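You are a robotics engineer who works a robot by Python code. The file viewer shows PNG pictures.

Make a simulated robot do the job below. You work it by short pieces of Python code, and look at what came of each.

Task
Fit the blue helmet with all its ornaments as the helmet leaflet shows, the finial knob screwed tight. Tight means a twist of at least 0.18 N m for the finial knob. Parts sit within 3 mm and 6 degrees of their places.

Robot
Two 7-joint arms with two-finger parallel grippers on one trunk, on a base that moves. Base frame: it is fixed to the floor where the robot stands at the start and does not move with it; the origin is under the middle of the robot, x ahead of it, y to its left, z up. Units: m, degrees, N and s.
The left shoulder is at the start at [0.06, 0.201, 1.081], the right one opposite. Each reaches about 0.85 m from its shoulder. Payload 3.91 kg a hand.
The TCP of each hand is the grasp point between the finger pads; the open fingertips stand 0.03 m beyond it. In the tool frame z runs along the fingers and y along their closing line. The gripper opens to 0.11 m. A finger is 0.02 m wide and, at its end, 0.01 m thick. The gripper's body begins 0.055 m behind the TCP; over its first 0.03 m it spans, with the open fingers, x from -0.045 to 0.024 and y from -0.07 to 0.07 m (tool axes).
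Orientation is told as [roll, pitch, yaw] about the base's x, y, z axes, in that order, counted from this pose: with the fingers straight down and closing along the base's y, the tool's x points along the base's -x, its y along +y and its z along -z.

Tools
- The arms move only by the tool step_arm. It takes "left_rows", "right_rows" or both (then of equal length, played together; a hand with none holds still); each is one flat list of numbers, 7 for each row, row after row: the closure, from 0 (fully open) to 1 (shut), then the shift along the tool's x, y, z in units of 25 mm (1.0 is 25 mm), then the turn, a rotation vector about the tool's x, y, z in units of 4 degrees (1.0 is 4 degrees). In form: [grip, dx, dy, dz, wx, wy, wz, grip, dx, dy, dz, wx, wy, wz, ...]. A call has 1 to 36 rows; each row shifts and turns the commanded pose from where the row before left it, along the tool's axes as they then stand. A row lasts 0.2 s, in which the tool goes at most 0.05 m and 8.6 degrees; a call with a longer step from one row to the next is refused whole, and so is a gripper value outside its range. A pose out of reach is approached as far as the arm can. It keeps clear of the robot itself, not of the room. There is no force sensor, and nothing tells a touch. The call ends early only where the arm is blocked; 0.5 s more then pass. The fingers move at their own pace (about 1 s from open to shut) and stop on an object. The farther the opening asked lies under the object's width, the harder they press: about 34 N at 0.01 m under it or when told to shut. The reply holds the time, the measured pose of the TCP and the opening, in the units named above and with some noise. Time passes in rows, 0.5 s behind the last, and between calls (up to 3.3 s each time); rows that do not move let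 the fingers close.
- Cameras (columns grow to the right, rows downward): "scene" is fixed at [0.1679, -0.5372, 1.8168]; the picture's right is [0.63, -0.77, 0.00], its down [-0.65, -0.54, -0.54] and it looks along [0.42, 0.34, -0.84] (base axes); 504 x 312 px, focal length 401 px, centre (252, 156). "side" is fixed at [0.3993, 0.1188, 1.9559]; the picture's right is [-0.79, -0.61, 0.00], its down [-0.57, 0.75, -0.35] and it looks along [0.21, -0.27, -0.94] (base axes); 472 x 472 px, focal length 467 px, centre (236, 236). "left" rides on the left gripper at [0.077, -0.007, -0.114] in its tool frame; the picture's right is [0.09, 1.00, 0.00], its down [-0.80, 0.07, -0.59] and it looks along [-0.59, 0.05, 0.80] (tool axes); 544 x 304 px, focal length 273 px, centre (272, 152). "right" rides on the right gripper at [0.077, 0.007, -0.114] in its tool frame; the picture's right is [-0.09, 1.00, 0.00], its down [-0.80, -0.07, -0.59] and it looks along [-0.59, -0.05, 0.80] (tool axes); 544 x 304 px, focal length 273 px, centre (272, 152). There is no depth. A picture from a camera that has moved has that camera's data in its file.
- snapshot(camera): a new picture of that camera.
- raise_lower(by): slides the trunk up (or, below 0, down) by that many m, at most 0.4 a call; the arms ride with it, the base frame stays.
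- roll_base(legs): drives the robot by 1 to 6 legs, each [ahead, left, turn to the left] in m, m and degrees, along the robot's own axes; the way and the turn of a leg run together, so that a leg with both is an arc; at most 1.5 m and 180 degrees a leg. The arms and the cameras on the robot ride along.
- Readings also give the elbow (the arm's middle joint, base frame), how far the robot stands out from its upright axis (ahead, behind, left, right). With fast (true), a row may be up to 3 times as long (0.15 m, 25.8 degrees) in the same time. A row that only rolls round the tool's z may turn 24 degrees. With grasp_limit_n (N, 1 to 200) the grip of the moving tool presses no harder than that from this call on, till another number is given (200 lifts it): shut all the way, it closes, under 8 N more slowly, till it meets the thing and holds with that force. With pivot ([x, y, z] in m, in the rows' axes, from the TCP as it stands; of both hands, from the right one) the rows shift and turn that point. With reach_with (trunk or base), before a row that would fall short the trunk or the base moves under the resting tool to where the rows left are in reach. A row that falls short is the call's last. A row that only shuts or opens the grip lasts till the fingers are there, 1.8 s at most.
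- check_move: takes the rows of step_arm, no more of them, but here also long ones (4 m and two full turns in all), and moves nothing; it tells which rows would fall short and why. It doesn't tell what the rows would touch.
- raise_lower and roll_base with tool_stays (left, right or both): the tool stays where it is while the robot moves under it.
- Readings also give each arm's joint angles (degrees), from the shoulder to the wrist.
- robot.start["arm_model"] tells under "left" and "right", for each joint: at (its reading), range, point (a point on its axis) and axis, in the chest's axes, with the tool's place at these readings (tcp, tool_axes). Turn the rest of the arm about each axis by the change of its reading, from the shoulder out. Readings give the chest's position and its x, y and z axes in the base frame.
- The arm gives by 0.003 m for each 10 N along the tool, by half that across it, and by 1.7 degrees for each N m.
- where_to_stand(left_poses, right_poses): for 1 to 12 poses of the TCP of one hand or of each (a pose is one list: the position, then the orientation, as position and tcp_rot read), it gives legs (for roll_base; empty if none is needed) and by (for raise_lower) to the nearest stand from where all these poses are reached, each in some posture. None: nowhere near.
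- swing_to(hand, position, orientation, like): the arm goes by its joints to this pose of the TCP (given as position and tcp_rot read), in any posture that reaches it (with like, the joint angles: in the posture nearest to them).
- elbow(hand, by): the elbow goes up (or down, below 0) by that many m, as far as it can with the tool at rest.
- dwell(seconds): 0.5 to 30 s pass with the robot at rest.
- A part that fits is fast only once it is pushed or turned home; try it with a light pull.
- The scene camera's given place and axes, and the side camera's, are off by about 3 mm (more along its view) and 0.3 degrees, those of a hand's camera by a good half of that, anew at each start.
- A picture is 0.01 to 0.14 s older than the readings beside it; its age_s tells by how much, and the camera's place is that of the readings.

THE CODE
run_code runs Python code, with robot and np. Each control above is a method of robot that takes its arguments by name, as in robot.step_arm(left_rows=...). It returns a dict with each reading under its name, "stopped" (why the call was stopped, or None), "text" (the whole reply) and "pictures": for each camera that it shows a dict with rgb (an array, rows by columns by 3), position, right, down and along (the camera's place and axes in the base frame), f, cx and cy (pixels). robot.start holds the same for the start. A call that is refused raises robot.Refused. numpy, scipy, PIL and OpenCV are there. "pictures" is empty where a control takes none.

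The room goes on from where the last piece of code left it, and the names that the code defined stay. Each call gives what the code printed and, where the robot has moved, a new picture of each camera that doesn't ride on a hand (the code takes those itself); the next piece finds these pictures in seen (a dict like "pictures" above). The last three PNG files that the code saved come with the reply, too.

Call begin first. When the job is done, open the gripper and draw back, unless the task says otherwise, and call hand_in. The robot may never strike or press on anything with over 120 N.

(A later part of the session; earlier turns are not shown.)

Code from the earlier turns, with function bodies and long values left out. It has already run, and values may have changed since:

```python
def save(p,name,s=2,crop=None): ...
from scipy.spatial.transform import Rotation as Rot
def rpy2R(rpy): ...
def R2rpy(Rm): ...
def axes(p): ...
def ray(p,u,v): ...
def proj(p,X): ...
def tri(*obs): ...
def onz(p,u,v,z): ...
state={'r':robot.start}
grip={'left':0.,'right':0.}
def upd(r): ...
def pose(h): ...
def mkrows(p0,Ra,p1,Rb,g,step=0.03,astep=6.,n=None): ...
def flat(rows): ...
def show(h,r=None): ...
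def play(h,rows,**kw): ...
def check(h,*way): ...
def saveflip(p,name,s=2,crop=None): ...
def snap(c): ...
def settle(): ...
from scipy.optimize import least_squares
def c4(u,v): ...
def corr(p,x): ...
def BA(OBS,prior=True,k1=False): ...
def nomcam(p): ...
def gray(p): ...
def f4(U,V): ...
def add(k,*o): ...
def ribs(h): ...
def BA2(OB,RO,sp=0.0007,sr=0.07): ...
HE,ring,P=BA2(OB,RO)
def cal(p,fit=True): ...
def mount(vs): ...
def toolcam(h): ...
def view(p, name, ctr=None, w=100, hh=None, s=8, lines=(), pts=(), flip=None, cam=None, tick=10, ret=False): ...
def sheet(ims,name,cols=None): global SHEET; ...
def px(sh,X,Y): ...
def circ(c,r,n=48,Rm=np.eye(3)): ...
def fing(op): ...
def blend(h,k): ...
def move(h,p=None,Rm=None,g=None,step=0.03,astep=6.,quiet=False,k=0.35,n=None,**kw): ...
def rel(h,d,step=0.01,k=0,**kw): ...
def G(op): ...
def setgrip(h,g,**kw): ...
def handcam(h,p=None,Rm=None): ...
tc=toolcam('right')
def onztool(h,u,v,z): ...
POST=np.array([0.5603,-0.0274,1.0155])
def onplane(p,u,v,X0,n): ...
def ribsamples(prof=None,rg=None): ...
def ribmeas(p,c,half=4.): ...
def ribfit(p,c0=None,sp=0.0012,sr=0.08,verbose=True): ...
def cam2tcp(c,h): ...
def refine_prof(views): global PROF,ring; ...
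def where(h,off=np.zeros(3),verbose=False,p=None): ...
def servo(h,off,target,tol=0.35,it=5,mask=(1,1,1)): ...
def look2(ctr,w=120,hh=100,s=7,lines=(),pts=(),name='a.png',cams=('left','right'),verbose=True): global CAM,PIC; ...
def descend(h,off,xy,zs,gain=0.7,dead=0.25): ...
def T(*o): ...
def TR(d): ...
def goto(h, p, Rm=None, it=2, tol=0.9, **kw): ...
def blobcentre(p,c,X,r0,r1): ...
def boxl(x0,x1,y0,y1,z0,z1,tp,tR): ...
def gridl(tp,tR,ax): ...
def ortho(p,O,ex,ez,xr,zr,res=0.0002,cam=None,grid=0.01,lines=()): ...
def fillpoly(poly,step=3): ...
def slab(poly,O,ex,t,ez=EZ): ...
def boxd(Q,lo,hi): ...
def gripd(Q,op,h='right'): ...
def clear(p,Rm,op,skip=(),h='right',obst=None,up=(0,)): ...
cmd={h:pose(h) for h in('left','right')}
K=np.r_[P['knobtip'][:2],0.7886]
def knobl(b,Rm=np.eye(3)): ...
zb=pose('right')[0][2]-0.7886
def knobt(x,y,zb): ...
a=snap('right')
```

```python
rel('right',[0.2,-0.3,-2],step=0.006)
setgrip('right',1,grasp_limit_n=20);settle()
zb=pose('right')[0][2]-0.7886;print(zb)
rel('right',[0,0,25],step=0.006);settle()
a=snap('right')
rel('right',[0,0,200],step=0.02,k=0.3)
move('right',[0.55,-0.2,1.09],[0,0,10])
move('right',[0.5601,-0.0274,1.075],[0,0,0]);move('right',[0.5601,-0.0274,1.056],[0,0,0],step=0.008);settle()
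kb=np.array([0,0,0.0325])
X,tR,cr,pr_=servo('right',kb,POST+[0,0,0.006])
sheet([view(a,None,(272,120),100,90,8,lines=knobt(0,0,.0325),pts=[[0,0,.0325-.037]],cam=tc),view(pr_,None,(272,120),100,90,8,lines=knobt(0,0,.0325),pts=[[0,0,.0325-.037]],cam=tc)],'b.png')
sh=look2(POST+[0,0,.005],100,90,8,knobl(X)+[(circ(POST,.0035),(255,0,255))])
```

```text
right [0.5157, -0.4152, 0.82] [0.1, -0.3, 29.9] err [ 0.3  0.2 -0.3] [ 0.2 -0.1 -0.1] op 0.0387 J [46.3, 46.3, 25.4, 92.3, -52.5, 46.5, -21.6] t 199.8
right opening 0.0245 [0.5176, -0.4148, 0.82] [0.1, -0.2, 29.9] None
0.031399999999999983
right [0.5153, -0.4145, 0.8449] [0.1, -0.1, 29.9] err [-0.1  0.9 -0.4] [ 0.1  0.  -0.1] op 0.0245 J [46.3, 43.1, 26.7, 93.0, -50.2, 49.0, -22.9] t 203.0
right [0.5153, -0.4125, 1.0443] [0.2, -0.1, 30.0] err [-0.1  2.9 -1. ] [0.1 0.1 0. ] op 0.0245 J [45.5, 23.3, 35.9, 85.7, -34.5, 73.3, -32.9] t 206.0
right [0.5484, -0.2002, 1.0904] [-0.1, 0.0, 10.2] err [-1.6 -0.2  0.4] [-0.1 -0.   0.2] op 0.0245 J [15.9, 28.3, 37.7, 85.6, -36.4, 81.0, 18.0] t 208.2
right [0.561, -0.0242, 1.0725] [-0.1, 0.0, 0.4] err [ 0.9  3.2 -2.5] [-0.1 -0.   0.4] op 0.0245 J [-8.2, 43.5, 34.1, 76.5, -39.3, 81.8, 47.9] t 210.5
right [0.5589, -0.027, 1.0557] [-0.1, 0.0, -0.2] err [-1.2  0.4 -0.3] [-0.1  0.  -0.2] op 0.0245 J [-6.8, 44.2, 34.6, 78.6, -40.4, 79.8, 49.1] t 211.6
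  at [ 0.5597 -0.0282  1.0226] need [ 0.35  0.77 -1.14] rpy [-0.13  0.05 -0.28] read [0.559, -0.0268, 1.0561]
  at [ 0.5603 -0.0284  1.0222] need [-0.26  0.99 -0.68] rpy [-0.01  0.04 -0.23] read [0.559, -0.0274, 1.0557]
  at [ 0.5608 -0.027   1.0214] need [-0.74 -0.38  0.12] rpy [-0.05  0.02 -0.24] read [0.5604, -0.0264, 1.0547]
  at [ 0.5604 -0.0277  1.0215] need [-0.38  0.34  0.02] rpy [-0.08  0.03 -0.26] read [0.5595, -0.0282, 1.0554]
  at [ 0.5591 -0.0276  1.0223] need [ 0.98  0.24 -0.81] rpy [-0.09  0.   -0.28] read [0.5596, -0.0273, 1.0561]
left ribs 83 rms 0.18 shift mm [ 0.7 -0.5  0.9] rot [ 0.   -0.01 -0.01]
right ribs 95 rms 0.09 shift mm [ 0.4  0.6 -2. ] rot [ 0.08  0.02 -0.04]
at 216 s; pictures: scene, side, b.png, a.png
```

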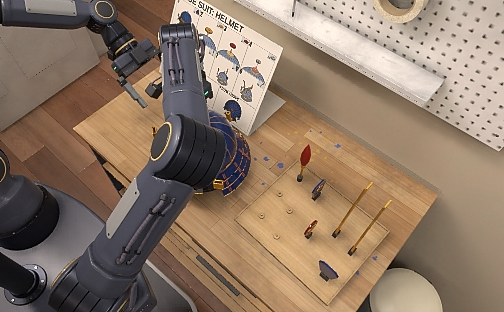

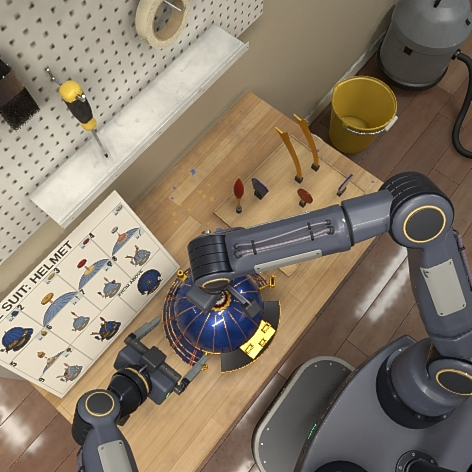

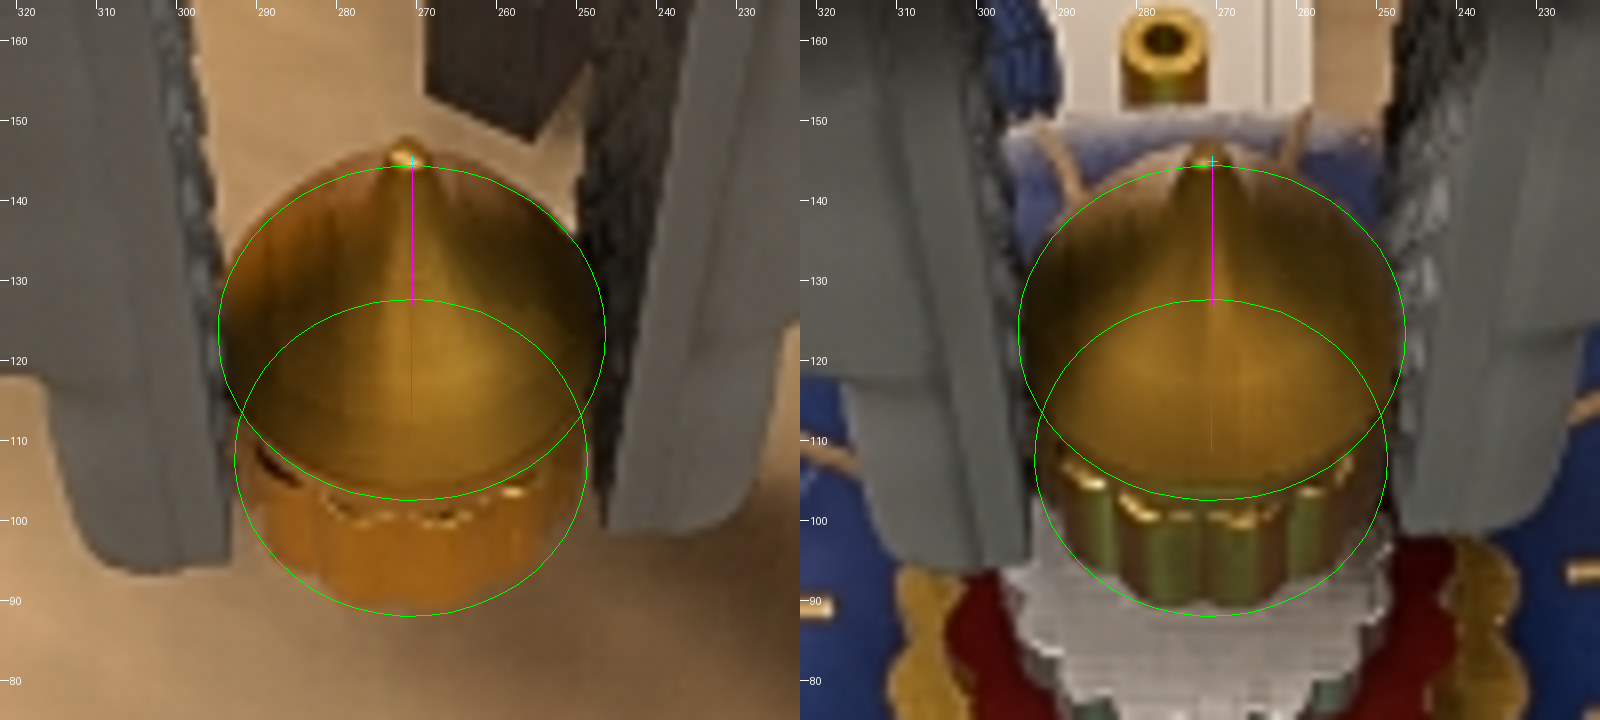

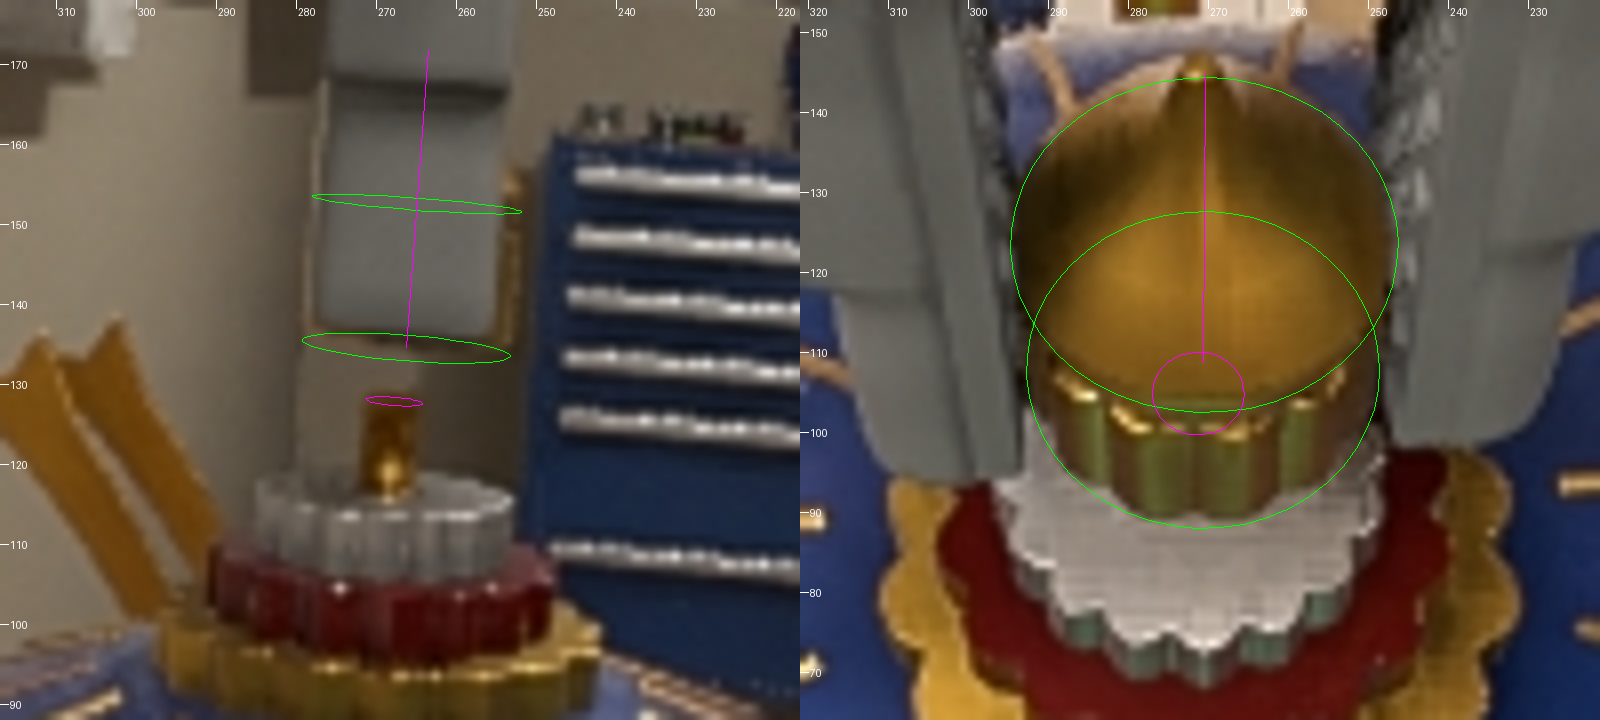

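```python
kb=np.array([0,0.0003,0.031])
def spin(h,deg,dz=0,per=12,g=None,**kw):
    # turn about the tool's z (deg>0 = clockwise seen from above), dz mm along the tool
    n=int(np.ceil(abs(deg)/per));p,Rm=cmd[h]
    if g is not None: grip[h]=g
    r=play(h,[[grip[h],0,0,dz/n/25,0,0,deg/n/4]]*n,**kw)
    cmd[h]=(p+Rm[:,2]*dz/1e3,Rm@Rot.from_euler('z',deg,degrees=True).as_matrix())
    if r['stopped']: cmd[h]=pose(h);raise RuntimeError(r['stopped'])
    return r
rel('right',[0,0,4],quiet=True)
for i in range(2):
    r=spin('right',-85);show('right');X,tR,c,p=where('right',kb);print(X,R2rpy(tR))
X,tR,cr,pr_=servo('right',kb,POST+[0,0,0.004],it=4)
sh=look2(POST+[0,0,.005],100,90,8,knobl(X)+[(circ(POST,.0035),(255,0,255))])
```

```text
right [0.5598, -0.0274, 1.0593] [0.1, 0.0, 84.7] open 0.0245 J [0.7, 49.2, 49.9, 77.9, -50.2, 86.1, -30.2] elb [0.3754, -0.2815, 1.2865] stop None t 219.0
[ 0.5604 -0.0269  1.0272] [ 0.3435  0.0485 84.3291]
right [0.5597, -0.0272, 1.059] [0.1, 0.0, 170.0] open 0.0245 J [5.8, 55.5, 62.8, 78.1, -59.8, 92.7, -110.7] elb [0.3966, -0.2936, 1.2516] stop None t 220.9
[ 0.5605 -0.0268  1.0276] [  0.3063   0.055  169.6541]
  at [ 0.5604 -0.0271  1.0279] need [-0.38 -0.33 -8.4 ] rpy [  0.26   0.13 169.64] read [0.5597, -0.0273, 1.0591]
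  at [ 0.5601 -0.0278  1.0209] need [-0.04  0.35 -1.38] rpy [  0.24   0.12 169.61] read [0.5593, -0.0275, 1.0522]
  at [ 0.5602 -0.0273  1.0194] need [-0.15 -0.11  0.11] rpy [  0.19   0.08 169.56] read [0.5587, -0.0279, 1.0506]
left ribs 83 rms 0.18 shift mm [ 0.7 -0.5  0.9] rot [ 0.01 -0.01 -0.01]
right ribs 90 rms 0.11 shift mm [ 0.3  0.6 -1. ] rot [ 0.07 -0.01 -0.01]
at 224 s; pictures: scene, side, a.png
```

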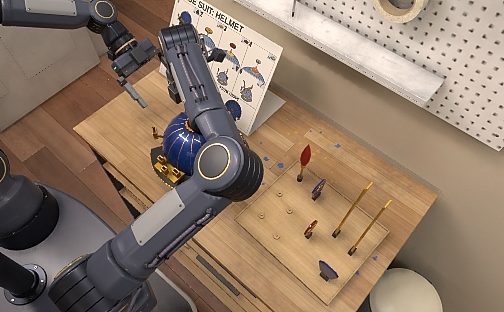

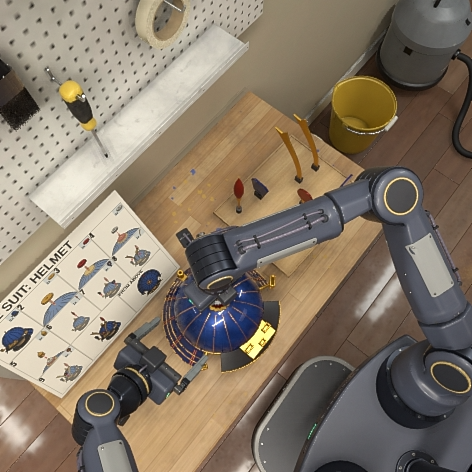

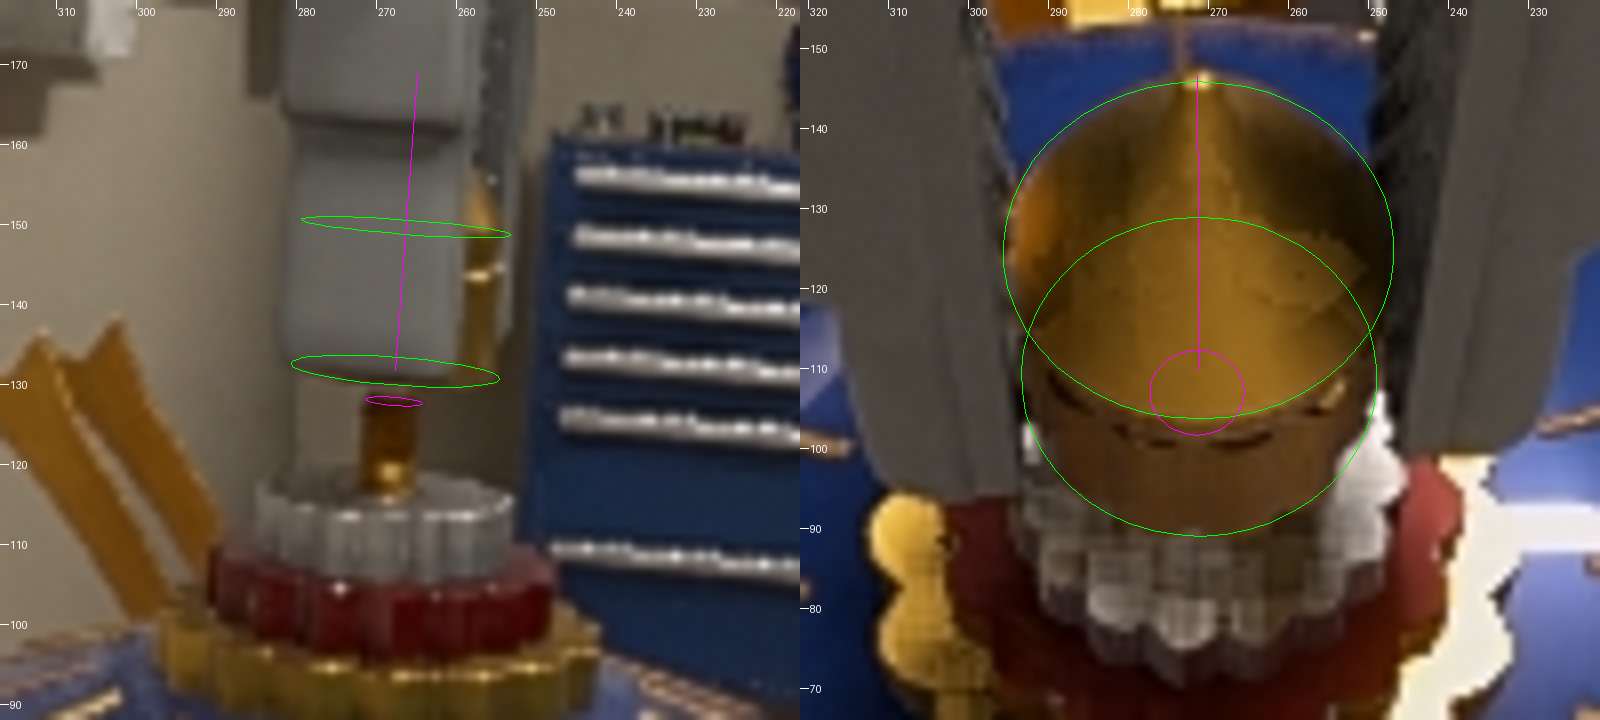

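```python
CL0=CAM['left']
def helm(p=None,c=None):
    p=p or snap('left');c=c or CL0;x=np.zeros(4);C=np.r_[ring[:2],0]
    def tcam(x):
        Rz=Rot.from_euler('z',x[3]).as_matrix();q=dict(c);q['position']=Rz.T@(c['position']-C-x[:3])+C;q['right'],q['down'],q['along']=(Rz.T@axes(c)).T;return q
    for half in(4.,2.):
        M=ribmeas(p,tcam(x),half);S=np.array([m[0] for m in M]);n=np.array([m[1] for m in M]);q=np.array([m[2] for m in M])
        x=least_squares(lambda x:np.r_[np.sum((proj(tcam(x),S)-q)*n,1)/.3,x[2]/.0003],x,x_scale=1e-3,loss='soft_l1').x
    return np.r_[x[:3]*1e3,np.degrees(x[3])].round(2)
def report(tag=''):
    global lastR
    X,tR,c,p=where('right',kb);lastR=p;pc,Rc=cmd['right'];r=state['r']
    lag=Rot.from_matrix(Rc@tR.T).as_rotvec(degrees=True)
    print(tag,'knob',((X-POST)*1e3).round(1),'cmd-act',((pc+Rc@kb-X)*1e3).round(1),'lag',lag.round(2),'yaw',round(R2rpy(tR)[2],2),r['right_tcp_rot'][2],'J7',r['right_joint angles'][6],'op',r['right_opening'],'helm',helm())
    return X
X=report()
for i in range(6):
    e=(POST-X)*1e3;rel('right',[e[0]*.5,e[1]*.5,-1.5],quiet=True);X=report(i)
sh=look2(POST+[0,0,.002],100,90,8,knobl(X)+[(circ(POST,.0035),(255,0,255))])
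```

```text
knob [0.1 0.1 3.8] cmd-act [-1.9  1.3 -0.8] lag [0.17 0.05 0.37] yaw 169.56 169.6 J7 -110.1 op 0.0245 helm [0.16 0.31 0.05 0.16]
0 knob [-0.4 -0.3  3. ] cmd-act [-1.4  1.6 -1.4] lag [0.19 0.02 0.31] yaw 169.62 169.6 J7 -110.1 op 0.0245 helm [0.12 0.13 0.04 0.13]
1 knob [-0.9  0.1  1.2] cmd-act [-0.7  1.4 -1.2] lag [0.23 0.1  0.34] yaw 169.59 169.6 J7 -109.9 op 0.0245 helm [0.2  0.32 0.04 0.19]
2 knob [-0.2 -0.4 -0.6] cmd-act [-1.   1.8 -0.8] lag [ 0.12 -0.02  0.32] yaw 169.61 169.6 J7 -110.0 op 0.0245 helm [ 0.25  0.15 -0.01  0.17]
3 knob [ 0.  -0.2 -2. ] cmd-act [-1.1  1.9 -1. ] lag [0.21 0.05 0.34] yaw 169.59 169.6 J7 -109.9 op 0.0245 helm [0.26 0.35 0.06 0.22]
4 knob [ 0.2  0.1 -2.7] cmd-act [-1.3  1.6 -1.7] lag [0.27 0.12 0.3 ] yaw 169.63 169.6 J7 -109.9 op 0.0245 helm [0.2  0.38 0.03 0.19]
5 knob [ 0.   0.1 -4.6] cmd-act [-1.2  1.6 -1.3] lag [ 0.22 -0.03  0.32] yaw 169.61 169.6 J7 -109.9 op 0.0245 helm [ 0.23  0.19 -0.04  0.14]
left ribs 84 rms 0.18 shift mm [ 0.6 -0.4  1. ] rot [ 0.01 -0.01 -0.01]
right ribs 93 rms 0.11 shift mm [0.6 0.4 0. ] rot [ 0.04  0.   -0.09]
at 227 s; pictures: scene, side, a.png
```

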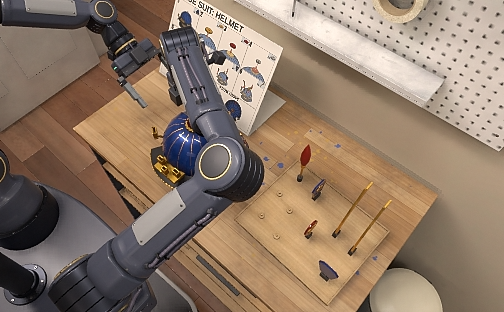

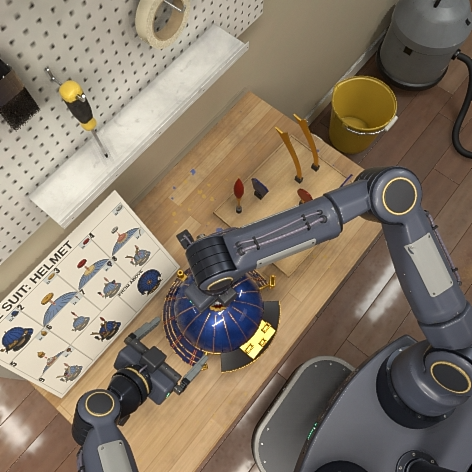

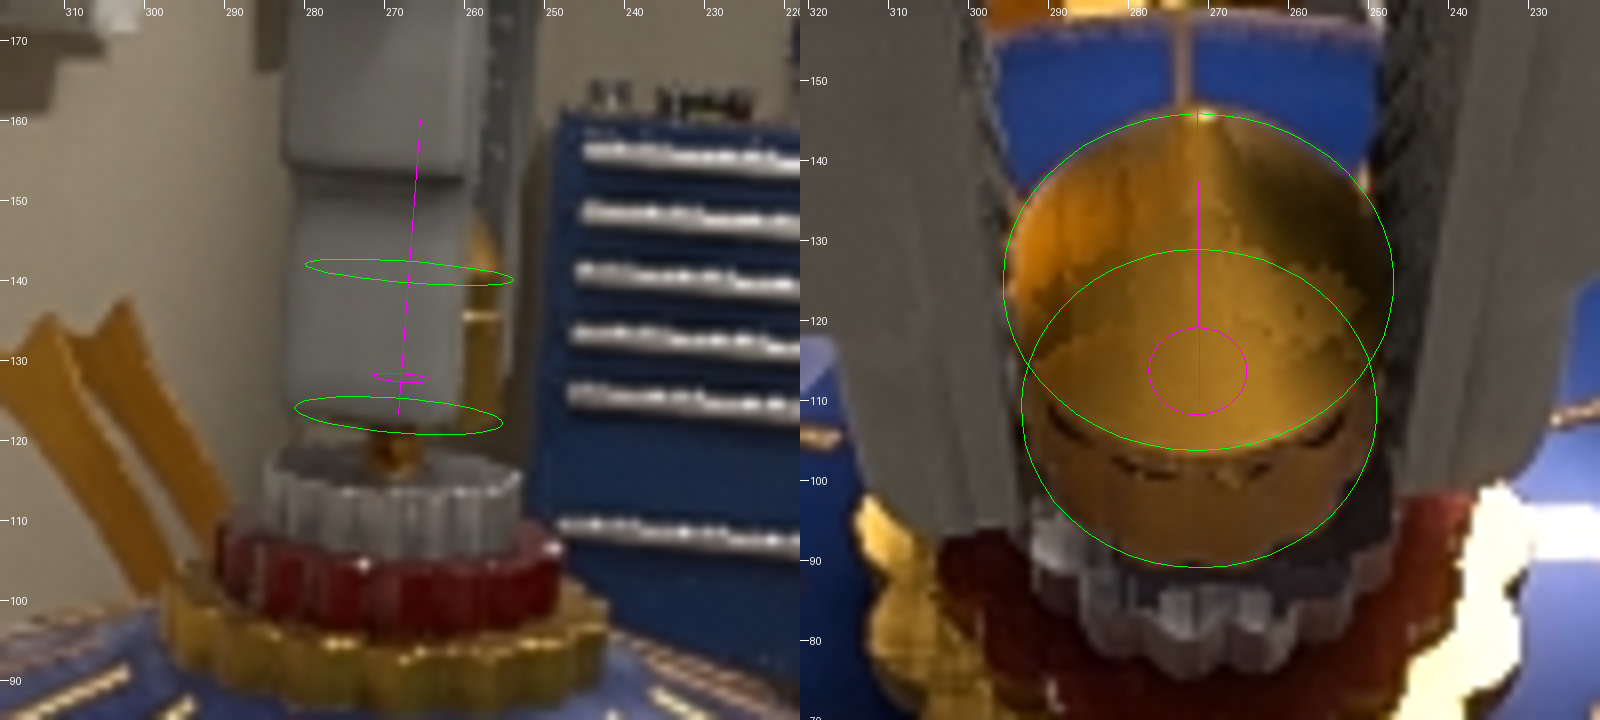

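```python
for i in range(5):
    e=(POST-X)*1e3;rel('right',[e[0]*.3,e[1]*.3,-1.2],quiet=True);X=report(i)
    dz=(cmd['right'][0]+cmd['right'][1]@kb-X)[2]*1e3
    if dz<-2.8: break
sh=look2(POST+[0,0,.002],100,90,8,knobl(X)+[(circ(POST,.0035),(255,0,255))])
```

```text
0 knob [-0.4  0.1 -6.3] cmd-act [-0.8  1.6 -0.8] lag [ 0.23 -0.05  0.4 ] yaw 169.53 169.6 J7 -109.7 op 0.0245 helm [0.15 0.41 0.07 0.17]
1 knob [-0.4  0.1 -6.3] cmd-act [-0.7  1.5 -2.1] lag [ 0.22 -0.06  0.4 ] yaw 169.53 169.6 J7 -109.8 op 0.0245 helm [ 0.38  0.4  -0.13  0.13]
2 knob [-0.3  0.1 -6.3] cmd-act [-0.6  1.5 -3.3] lag [ 0.22 -0.06  0.39] yaw 169.54 169.6 J7 -109.8 op 0.0245 helm [0.39 0.38 0.   0.14]
left ribs 79 rms 0.11 shift mm [ 0.7 -0.5  0.9] rot [ 0.   -0.01 -0.02]
right ribs 92 rms 0.12 shift mm [ 1.   1.3 -1. ] rot [ 0.09 -0.   -0.08]
at 228 s; pictures: scene, side, a.png
```

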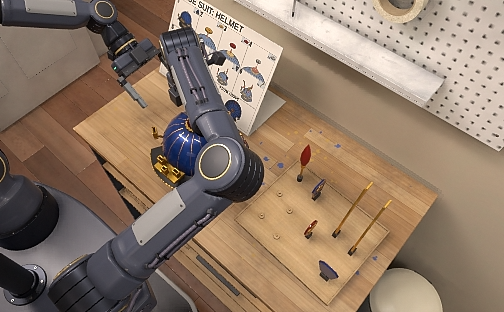

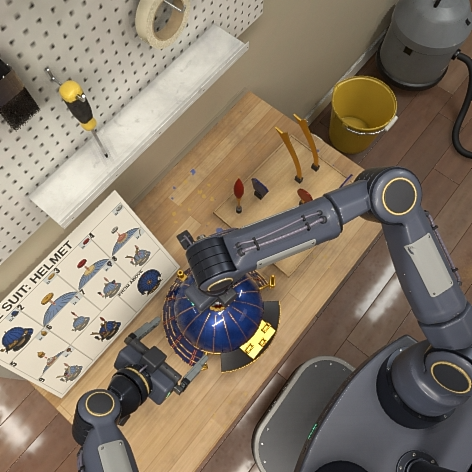

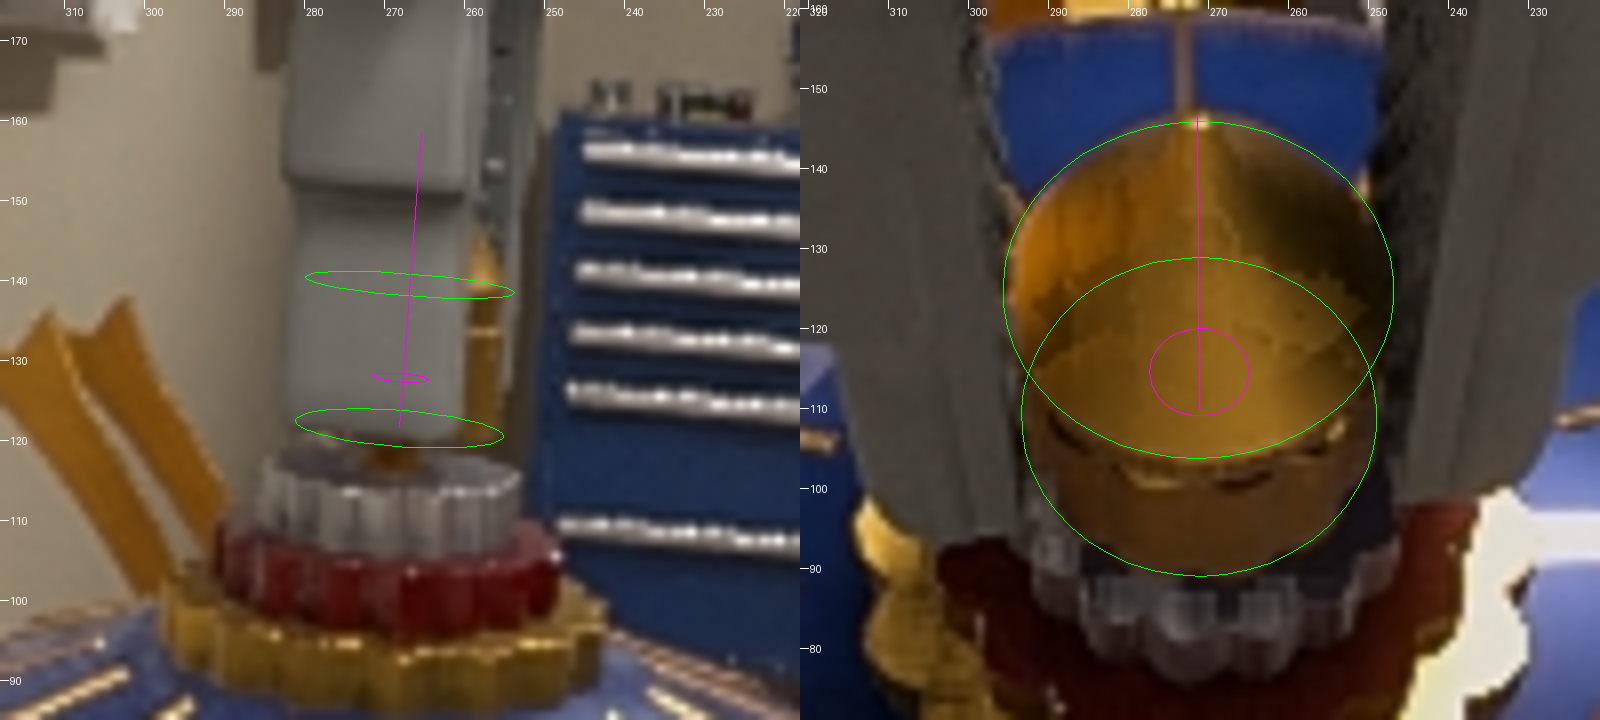

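```python
def screw(steps,deg=30,press=1.5,base=-1.0):
    global X
    for i in range(steps):
        dz=(cmd['right'][0]+cmd['right'][1]@kb-X)[2]*1e3
        spin('right',deg,dz=float(np.clip(dz-(base-press),-1,1)),per=10);X=report(i)
        if abs(helm()[3])>1.0: print('helmet turns');break
screw(4)
sh=look2(POST+[0,0,.002],100,90,8,knobl(X)+[(circ(POST,.0035),(255,0,255))])
```

```text
0 knob [-0.3  0.3 -6.5] cmd-act [-0.8  1.4 -2.3] lag [-0.04  0.09 -0.74] yaw 140.67 140.1 J7 -81.7 op 0.0245 helm [ 0.27 -0.07  0.04  0.16]
1 knob [-0.1  0.5 -6.6] cmd-act [-1.1  1.2 -2.3] lag [ 0.09 -0.15 -0.08] yaw 110.01 109.8 J7 -53.1 op 0.0245 helm [ 0.3   0.38 -0.08  0.23]
2 knob [ 0.3  0.7 -7.2] cmd-act [-1.5  1.3 -2. ] lag [ 0.14 -0.04  0.14] yaw 79.79 79.7 J7 -24.6 op 0.0245 helm [0.37 0.22 0.08 0.16]
3 knob [ 0.4  0.5 -6.8] cmd-act [-1.6  1.6 -2.9] lag [-0.01  0.28 -0.29] yaw 50.22 49.6 J7 3.5 op 0.0245 helm [ 0.37  0.22 -0.09  0.14]
left ribs 82 rms 0.11 shift mm [ 0.6 -0.5  1. ] rot [ 0.   -0.01 -0.02]
right ribs 96 rms 0.13 shift mm [ 0.6  0.2 -0.8] rot [ 0.08  0.19 -0.6 ]
at 232 s; pictures: scene, side, a.png
```

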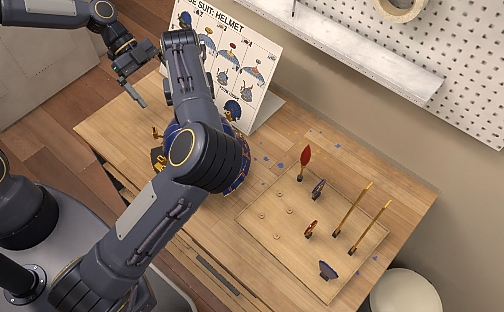

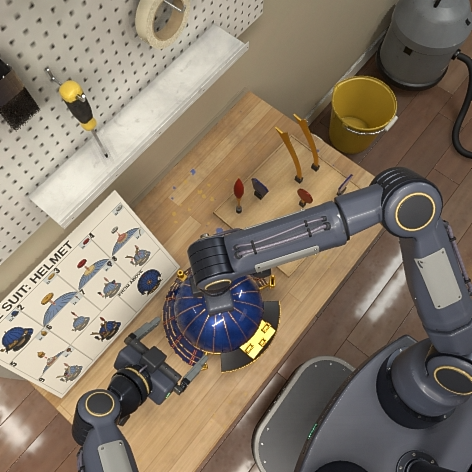

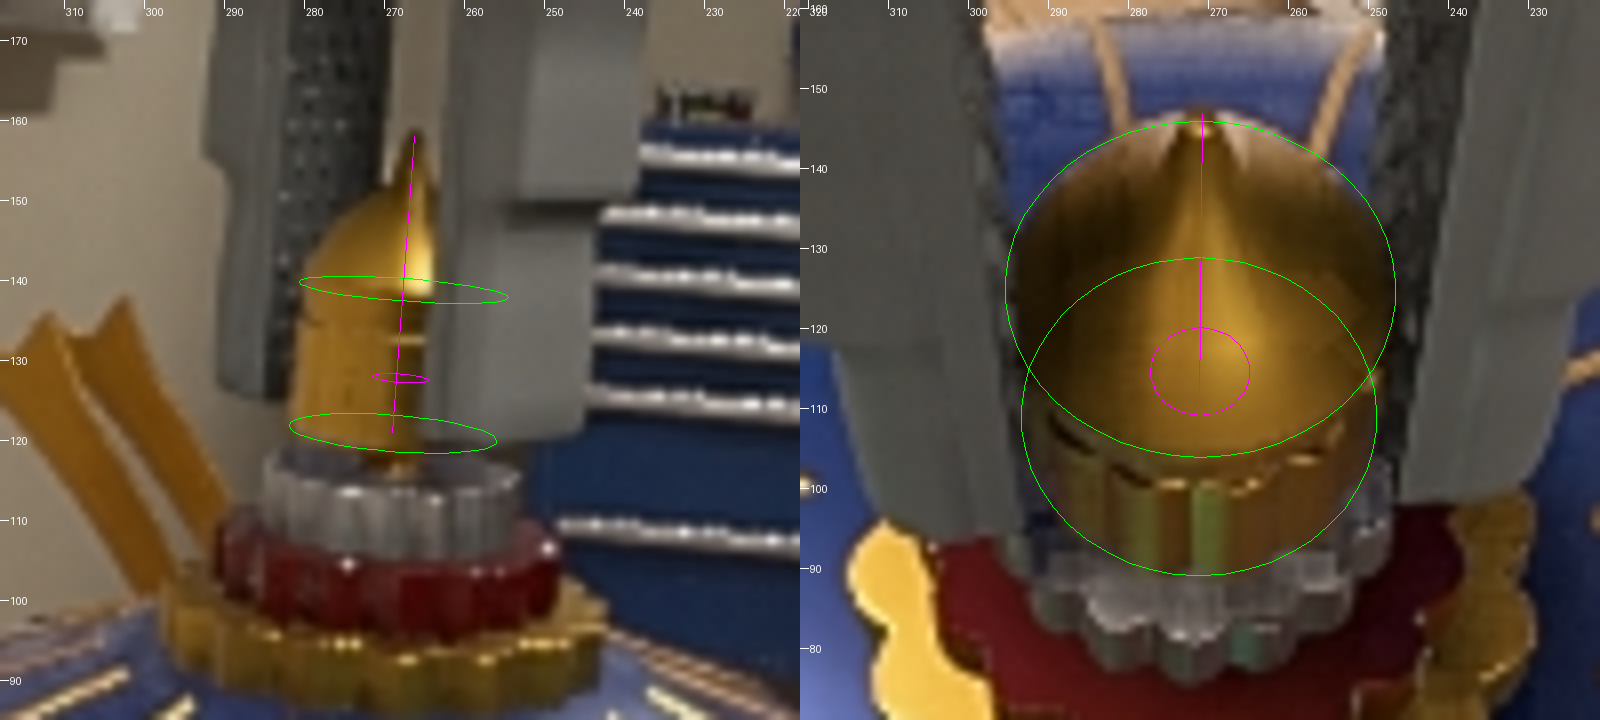

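```python
def screw(steps,deg=30,press=1.3,base=-1.0):
    global X
    for i in range(steps):
        dz=(cmd['right'][0]+cmd['right'][1]@kb-X)[2]*1e3
        spin('right',deg,dz=float(np.clip(dz-(base-press),-1,1)),per=10);settle();X=report(i)
        if abs(helm()[3])>1.0: print('helmet turns');break
settle();X=report()
screw(5)
sh=look2(POST+[0,0,.002],100,90,8,knobl(X)+[(circ(POST,.0035),(255,0,255))])
```

```text
knob [ 0.5  0.4 -6.8] cmd-act [-1.6  1.7 -2.8] lag [-0.17  0.13  0.37] yaw 49.56 49.6 J7 3.6 op 0.0245 helm [ 0.26  0.23 -0.05  0.15]
0 knob [ 0.7  0.2 -7. ] cmd-act [-1.7  2.  -2.1] lag [-0.03  0.24  0.31] yaw 19.62 19.7 J7 31.7 op 0.0245 helm [0.12 0.31 0.   0.15]
1 knob [ 0.9 -0.2 -7.5] cmd-act [-1.7  2.4 -1.8] lag [0.11 0.23 0.38] yaw -10.45 -10.3 J7 59.7 op 0.0245 helm [ 0.27  0.27 -0.03  0.12]
2 knob [ 0.6 -0.5 -7.6] cmd-act [-1.4  2.7 -2.2] lag [0.08 0.16 0.26] yaw -40.33 -40.2 J7 86.7 op 0.0245 helm [ 0.33  0.39 -0.05  0.14]
3 knob [ 0.2 -0.6 -7.3] cmd-act [-0.9  2.6 -2.7] lag [0.1  0.16 0.23] yaw -70.31 -70.2 J7 114.6 op 0.0245 helm [ 0.28  0.38 -0.11  0.15]
4 knob [-0.  -0.7 -7.5] cmd-act [-0.6  2.5 -2.1] lag [-0.01  0.02  0.35] yaw -100.42 -100.4 J7 141.5 op 0.0245 helm [ 0.32  0.45 -0.11  0.13]
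left ribs 82 rms 0.11 shift mm [ 0.6 -0.5  0.9] rot [ 0.   -0.01 -0.02]
right ribs 95 rms 0.09 shift mm [ 0.2  0.8 -0.4] rot [ 0.06 -0.01 -0.01]
at 240 s; pictures: scene, side, a.png
```

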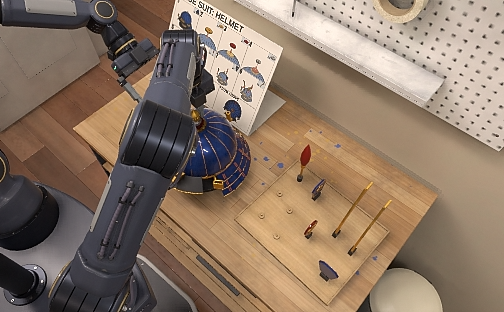

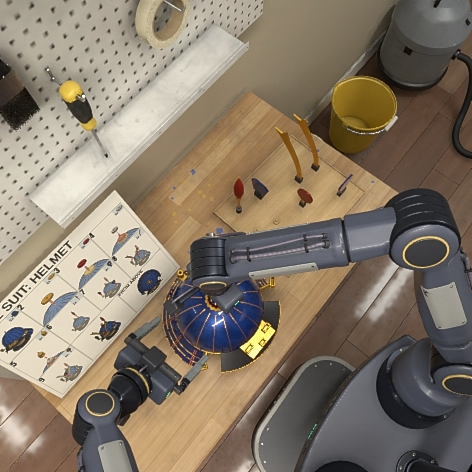

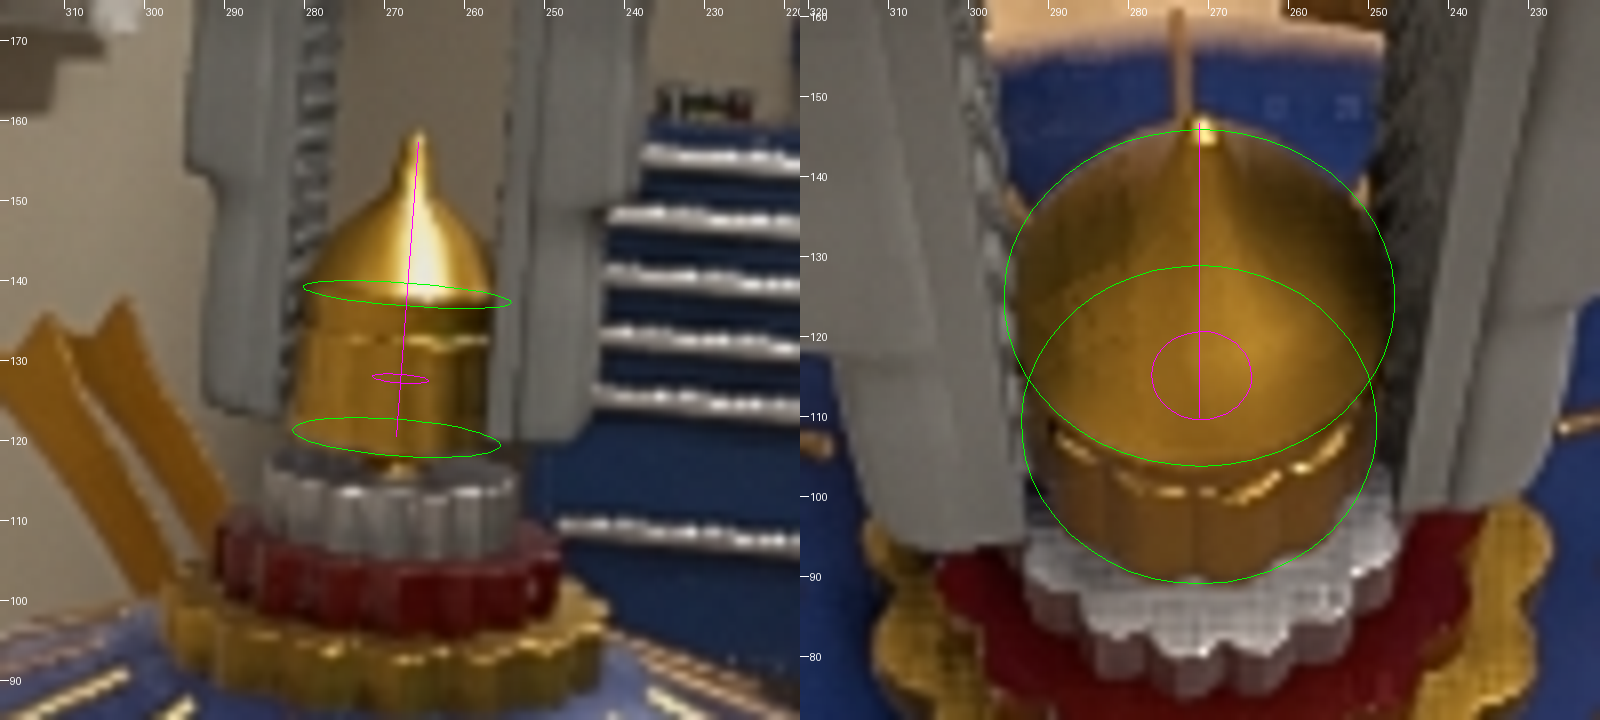

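```python
rel('right',[0,0,3.0],quiet=True);settle();X=report('pull')
rel('right',[0,0,-1.8],quiet=True);settle();X=report('neutral')
setgrip('right',G(0.04));settle();X=report('open')
spin('right',-270,dz=-1.0,per=18);settle();X=report('back')
sh=look2(POST+[0,0,.002],100,90,8,knobl(POST+[0,0,-.0075])+[(circ(POST,.0035),(255,0,255))])
```

```text
pull knob [-0.  -0.7 -7.5] cmd-act [-0.6  2.5  0.9] lag [0.09 0.1  0.37] yaw -100.44 -100.4 J7 141.7 op 0.0245 helm [ 0.08  0.63 -0.11  0.14]
neutral knob [ 0.  -0.7 -7.5] cmd-act [-0.6  2.6 -0.9] lag [0.09 0.1  0.37] yaw -100.44 -100.4 J7 141.6 op 0.0245 helm [ 0.3   0.38 -0.01  0.12]
right opening 0.0406 [0.5595, -0.026, 1.0387] [0.2, -0.1, -100.2] None
open knob [ 0.5  0.7 -8.4] cmd-act [-1.1  1.1 -0. ] lag [-0.02  0.22  0.1 ] yaw -100.17 -100.1 J7 141.5 op 0.0406 helm [0.2  0.25 0.   0.21]
back knob [ 0.6  0.6 -6.4] cmd-act [-1.6  1.  -1. ] lag [0.21 0.12 0.16] yaw 169.77 169.7 J7 -109.9 op 0.0406 helm [0.21 0.35 0.03 0.2 ]
left ribs 82 rms 0.12 shift mm [ 0.7 -0.5  0.9] rot [ 0.   -0.02 -0.01]
right ribs 97 rms 0.12 shift mm [ 1.   2.6 -0.3] rot [ 0.07 -0.03  0.08]
at 247 s; pictures: scene, side, a.png
```

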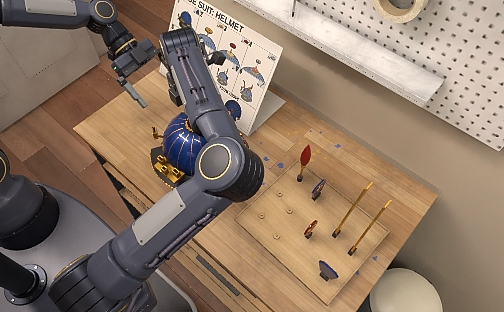

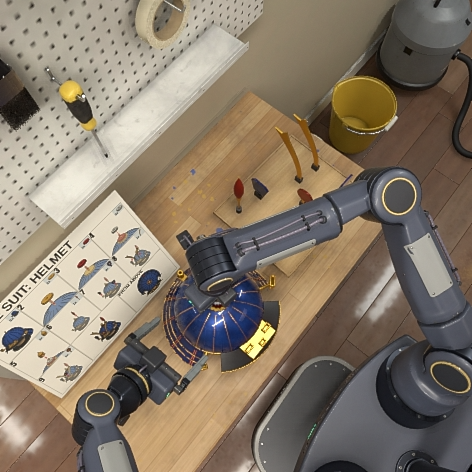

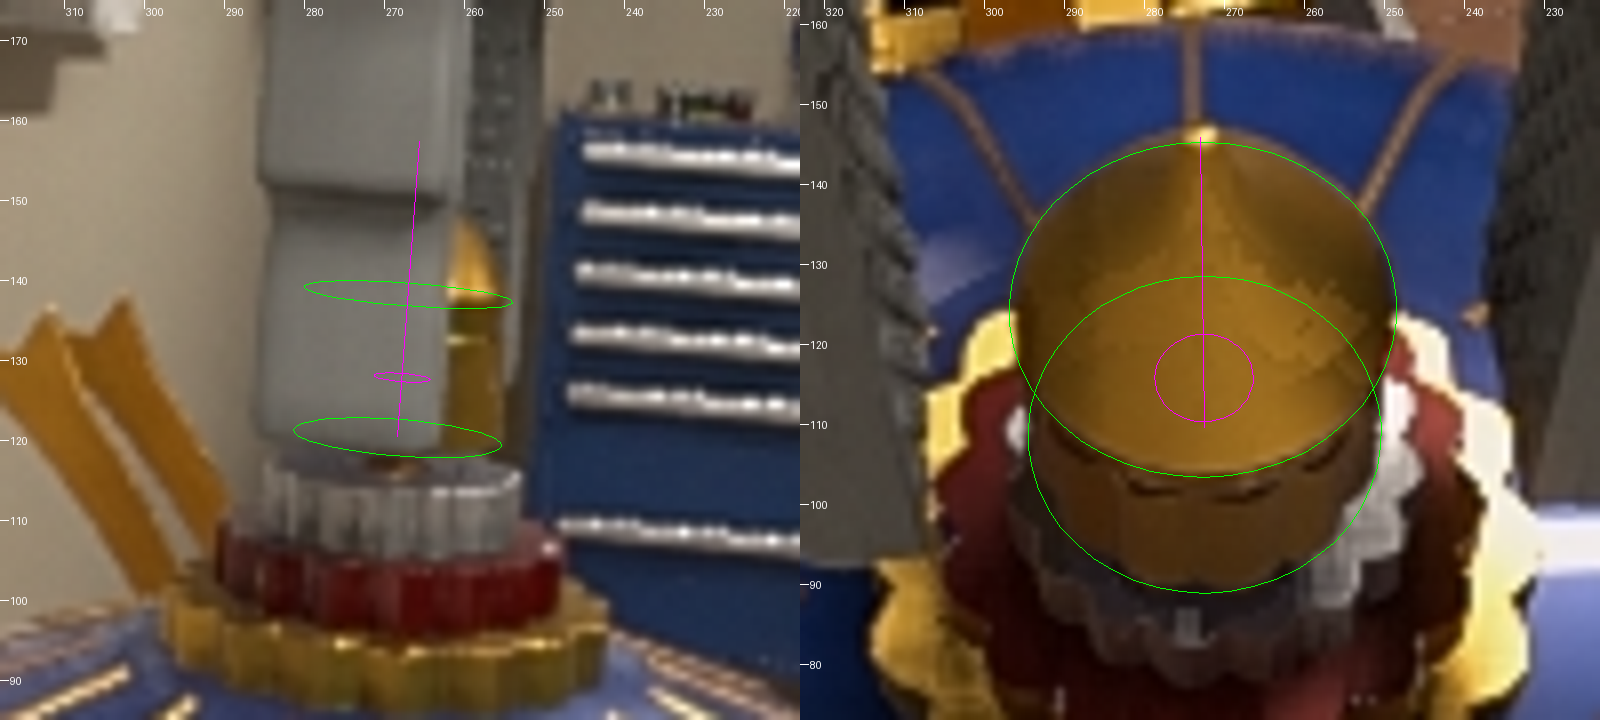

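```python
rel('right',[-0.4,-0.6,0],quiet=True);settle();X=report('pre')
setgrip('right',1,grasp_limit_n=10);settle();X=report('grip')
FR=[]
def screw(steps,deg=30,press=0.6,base=-1.0):
    global X
    for i in range(steps):
        dz=(cmd['right'][0]+cmd['right'][1]@kb-X)[2]*1e3
        spin('right',deg,dz=float(np.clip(dz-(base-press),-.7,.7)),per=10);settle();X=report(i);FR.append(lastR)
        lag=Rot.from_matrix(cmd['right'][1]@pose('right')[1].T).as_rotvec(degrees=True)[2]
        if abs(helm()[3])>1.0: print('helmet turns');break
        if lag<-0.15: print('resists');break
screw(9)
sh=look2(POST+[0,0,.002],100,90,8,knobl(POST+[0,0,-.0087])+[(circ(POST,.0035),(255,0,255))])
sheet([view(p,None,(271,115),60,60,5,tick=0) for p in FR],'b.png',5)
```

```text
pre knob [ 0.1 -0.1 -6. ] cmd-act [-1.5  1.1 -1.4] lag [0.18 0.18 0.25] yaw 169.68 169.7 J7 -109.9 op 0.0406 helm [0.19 0.32 0.03 0.19]
right opening 0.0249 [0.5591, -0.0272, 1.0415] [0.0, 0.3, 169.8] None
grip knob [-0.1  0.1 -6. ] cmd-act [-1.3  0.9 -1.4] lag [0.03 0.32 0.28] yaw 169.65 169.8 J7 -109.4 op 0.0249 helm [0.22 0.28 0.02 0.2 ]
0 knob [ 0.   0.1 -5.8] cmd-act [-1.5  1.  -1.8] lag [ 0.09 -0.19  0.31] yaw 139.62 139.5 J7 -80.9 op 0.0249 helm [0.24 0.28 0.03 0.17]
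1 knob [ 0.   0.3 -6.1] cmd-act [-1.6  0.9 -1.3] lag [-0.2   0.16  0.11] yaw 109.82 109.9 J7 -52.6 op 0.0249 helm [ 0.06 -0.1   0.05  0.15]
2 knob [ 0.3  0.4 -6.6] cmd-act [-1.9  0.9 -1.1] lag [-0.18  0.09  0.09] yaw 79.84 79.9 J7 -24.5 op 0.0249 helm [0.04 0.23 0.23 0.16]
3 knob [ 0.3  0.2 -6.3] cmd-act [-1.8  1.3 -1.8] lag [-0.05  0.15  0.32] yaw 49.61 49.7 J7 3.3 op 0.0249 helm [0.09 0.18 0.22 0.17]
4 knob [ 0.3 -0.  -6.4] cmd-act [-1.7  1.6 -1.5] lag [0.18 0.08 0.23] yaw 19.7 19.7 J7 31.2 op 0.0249 helm [0.02 0.11 0.16 0.15]
5 knob [ 0.4 -0.1 -6.8] cmd-act [-1.6  1.7 -1.2] lag [0.03 0.18 0.38] yaw -10.46 -10.4 J7 59.4 op 0.0249 helm [0.01 0.09 0.18 0.13]
6 knob [ 0.3 -0.2 -6.9] cmd-act [-1.4  1.7 -1.5] lag [0.12 0.16 0.56] yaw -40.63 -40.6 J7 87.5 op 0.0249 helm [0.01 0.33 0.21 0.16]
7 knob [ 0.2 -0.3 -6.9] cmd-act [-1.3  1.7 -1.5] lag [0.01 0.12 0.13] yaw -70.2 -70.1 J7 114.1 op 0.0249 helm [0.02 0.02 0.14 0.13]
8 knob [ 0.1 -0.2 -7. ] cmd-act [-1.1  1.4 -1.5] lag [-0.01  0.13  0.23] yaw -100.3 -100.4 J7 141.9 op 0.0249 helm [-0.    0.03  0.18  0.12]
left ribs 83 rms 0.11 shift mm [ 0.7 -0.4  0.9] rot [ 0.   -0.01 -0.02]
right ribs 97 rms 0.11 shift mm [ 1.6  0.4 -1.4] rot [ 0.08 -0.01 -0.03]
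at 263 s; pictures: scene, side, a.png, b.png
```

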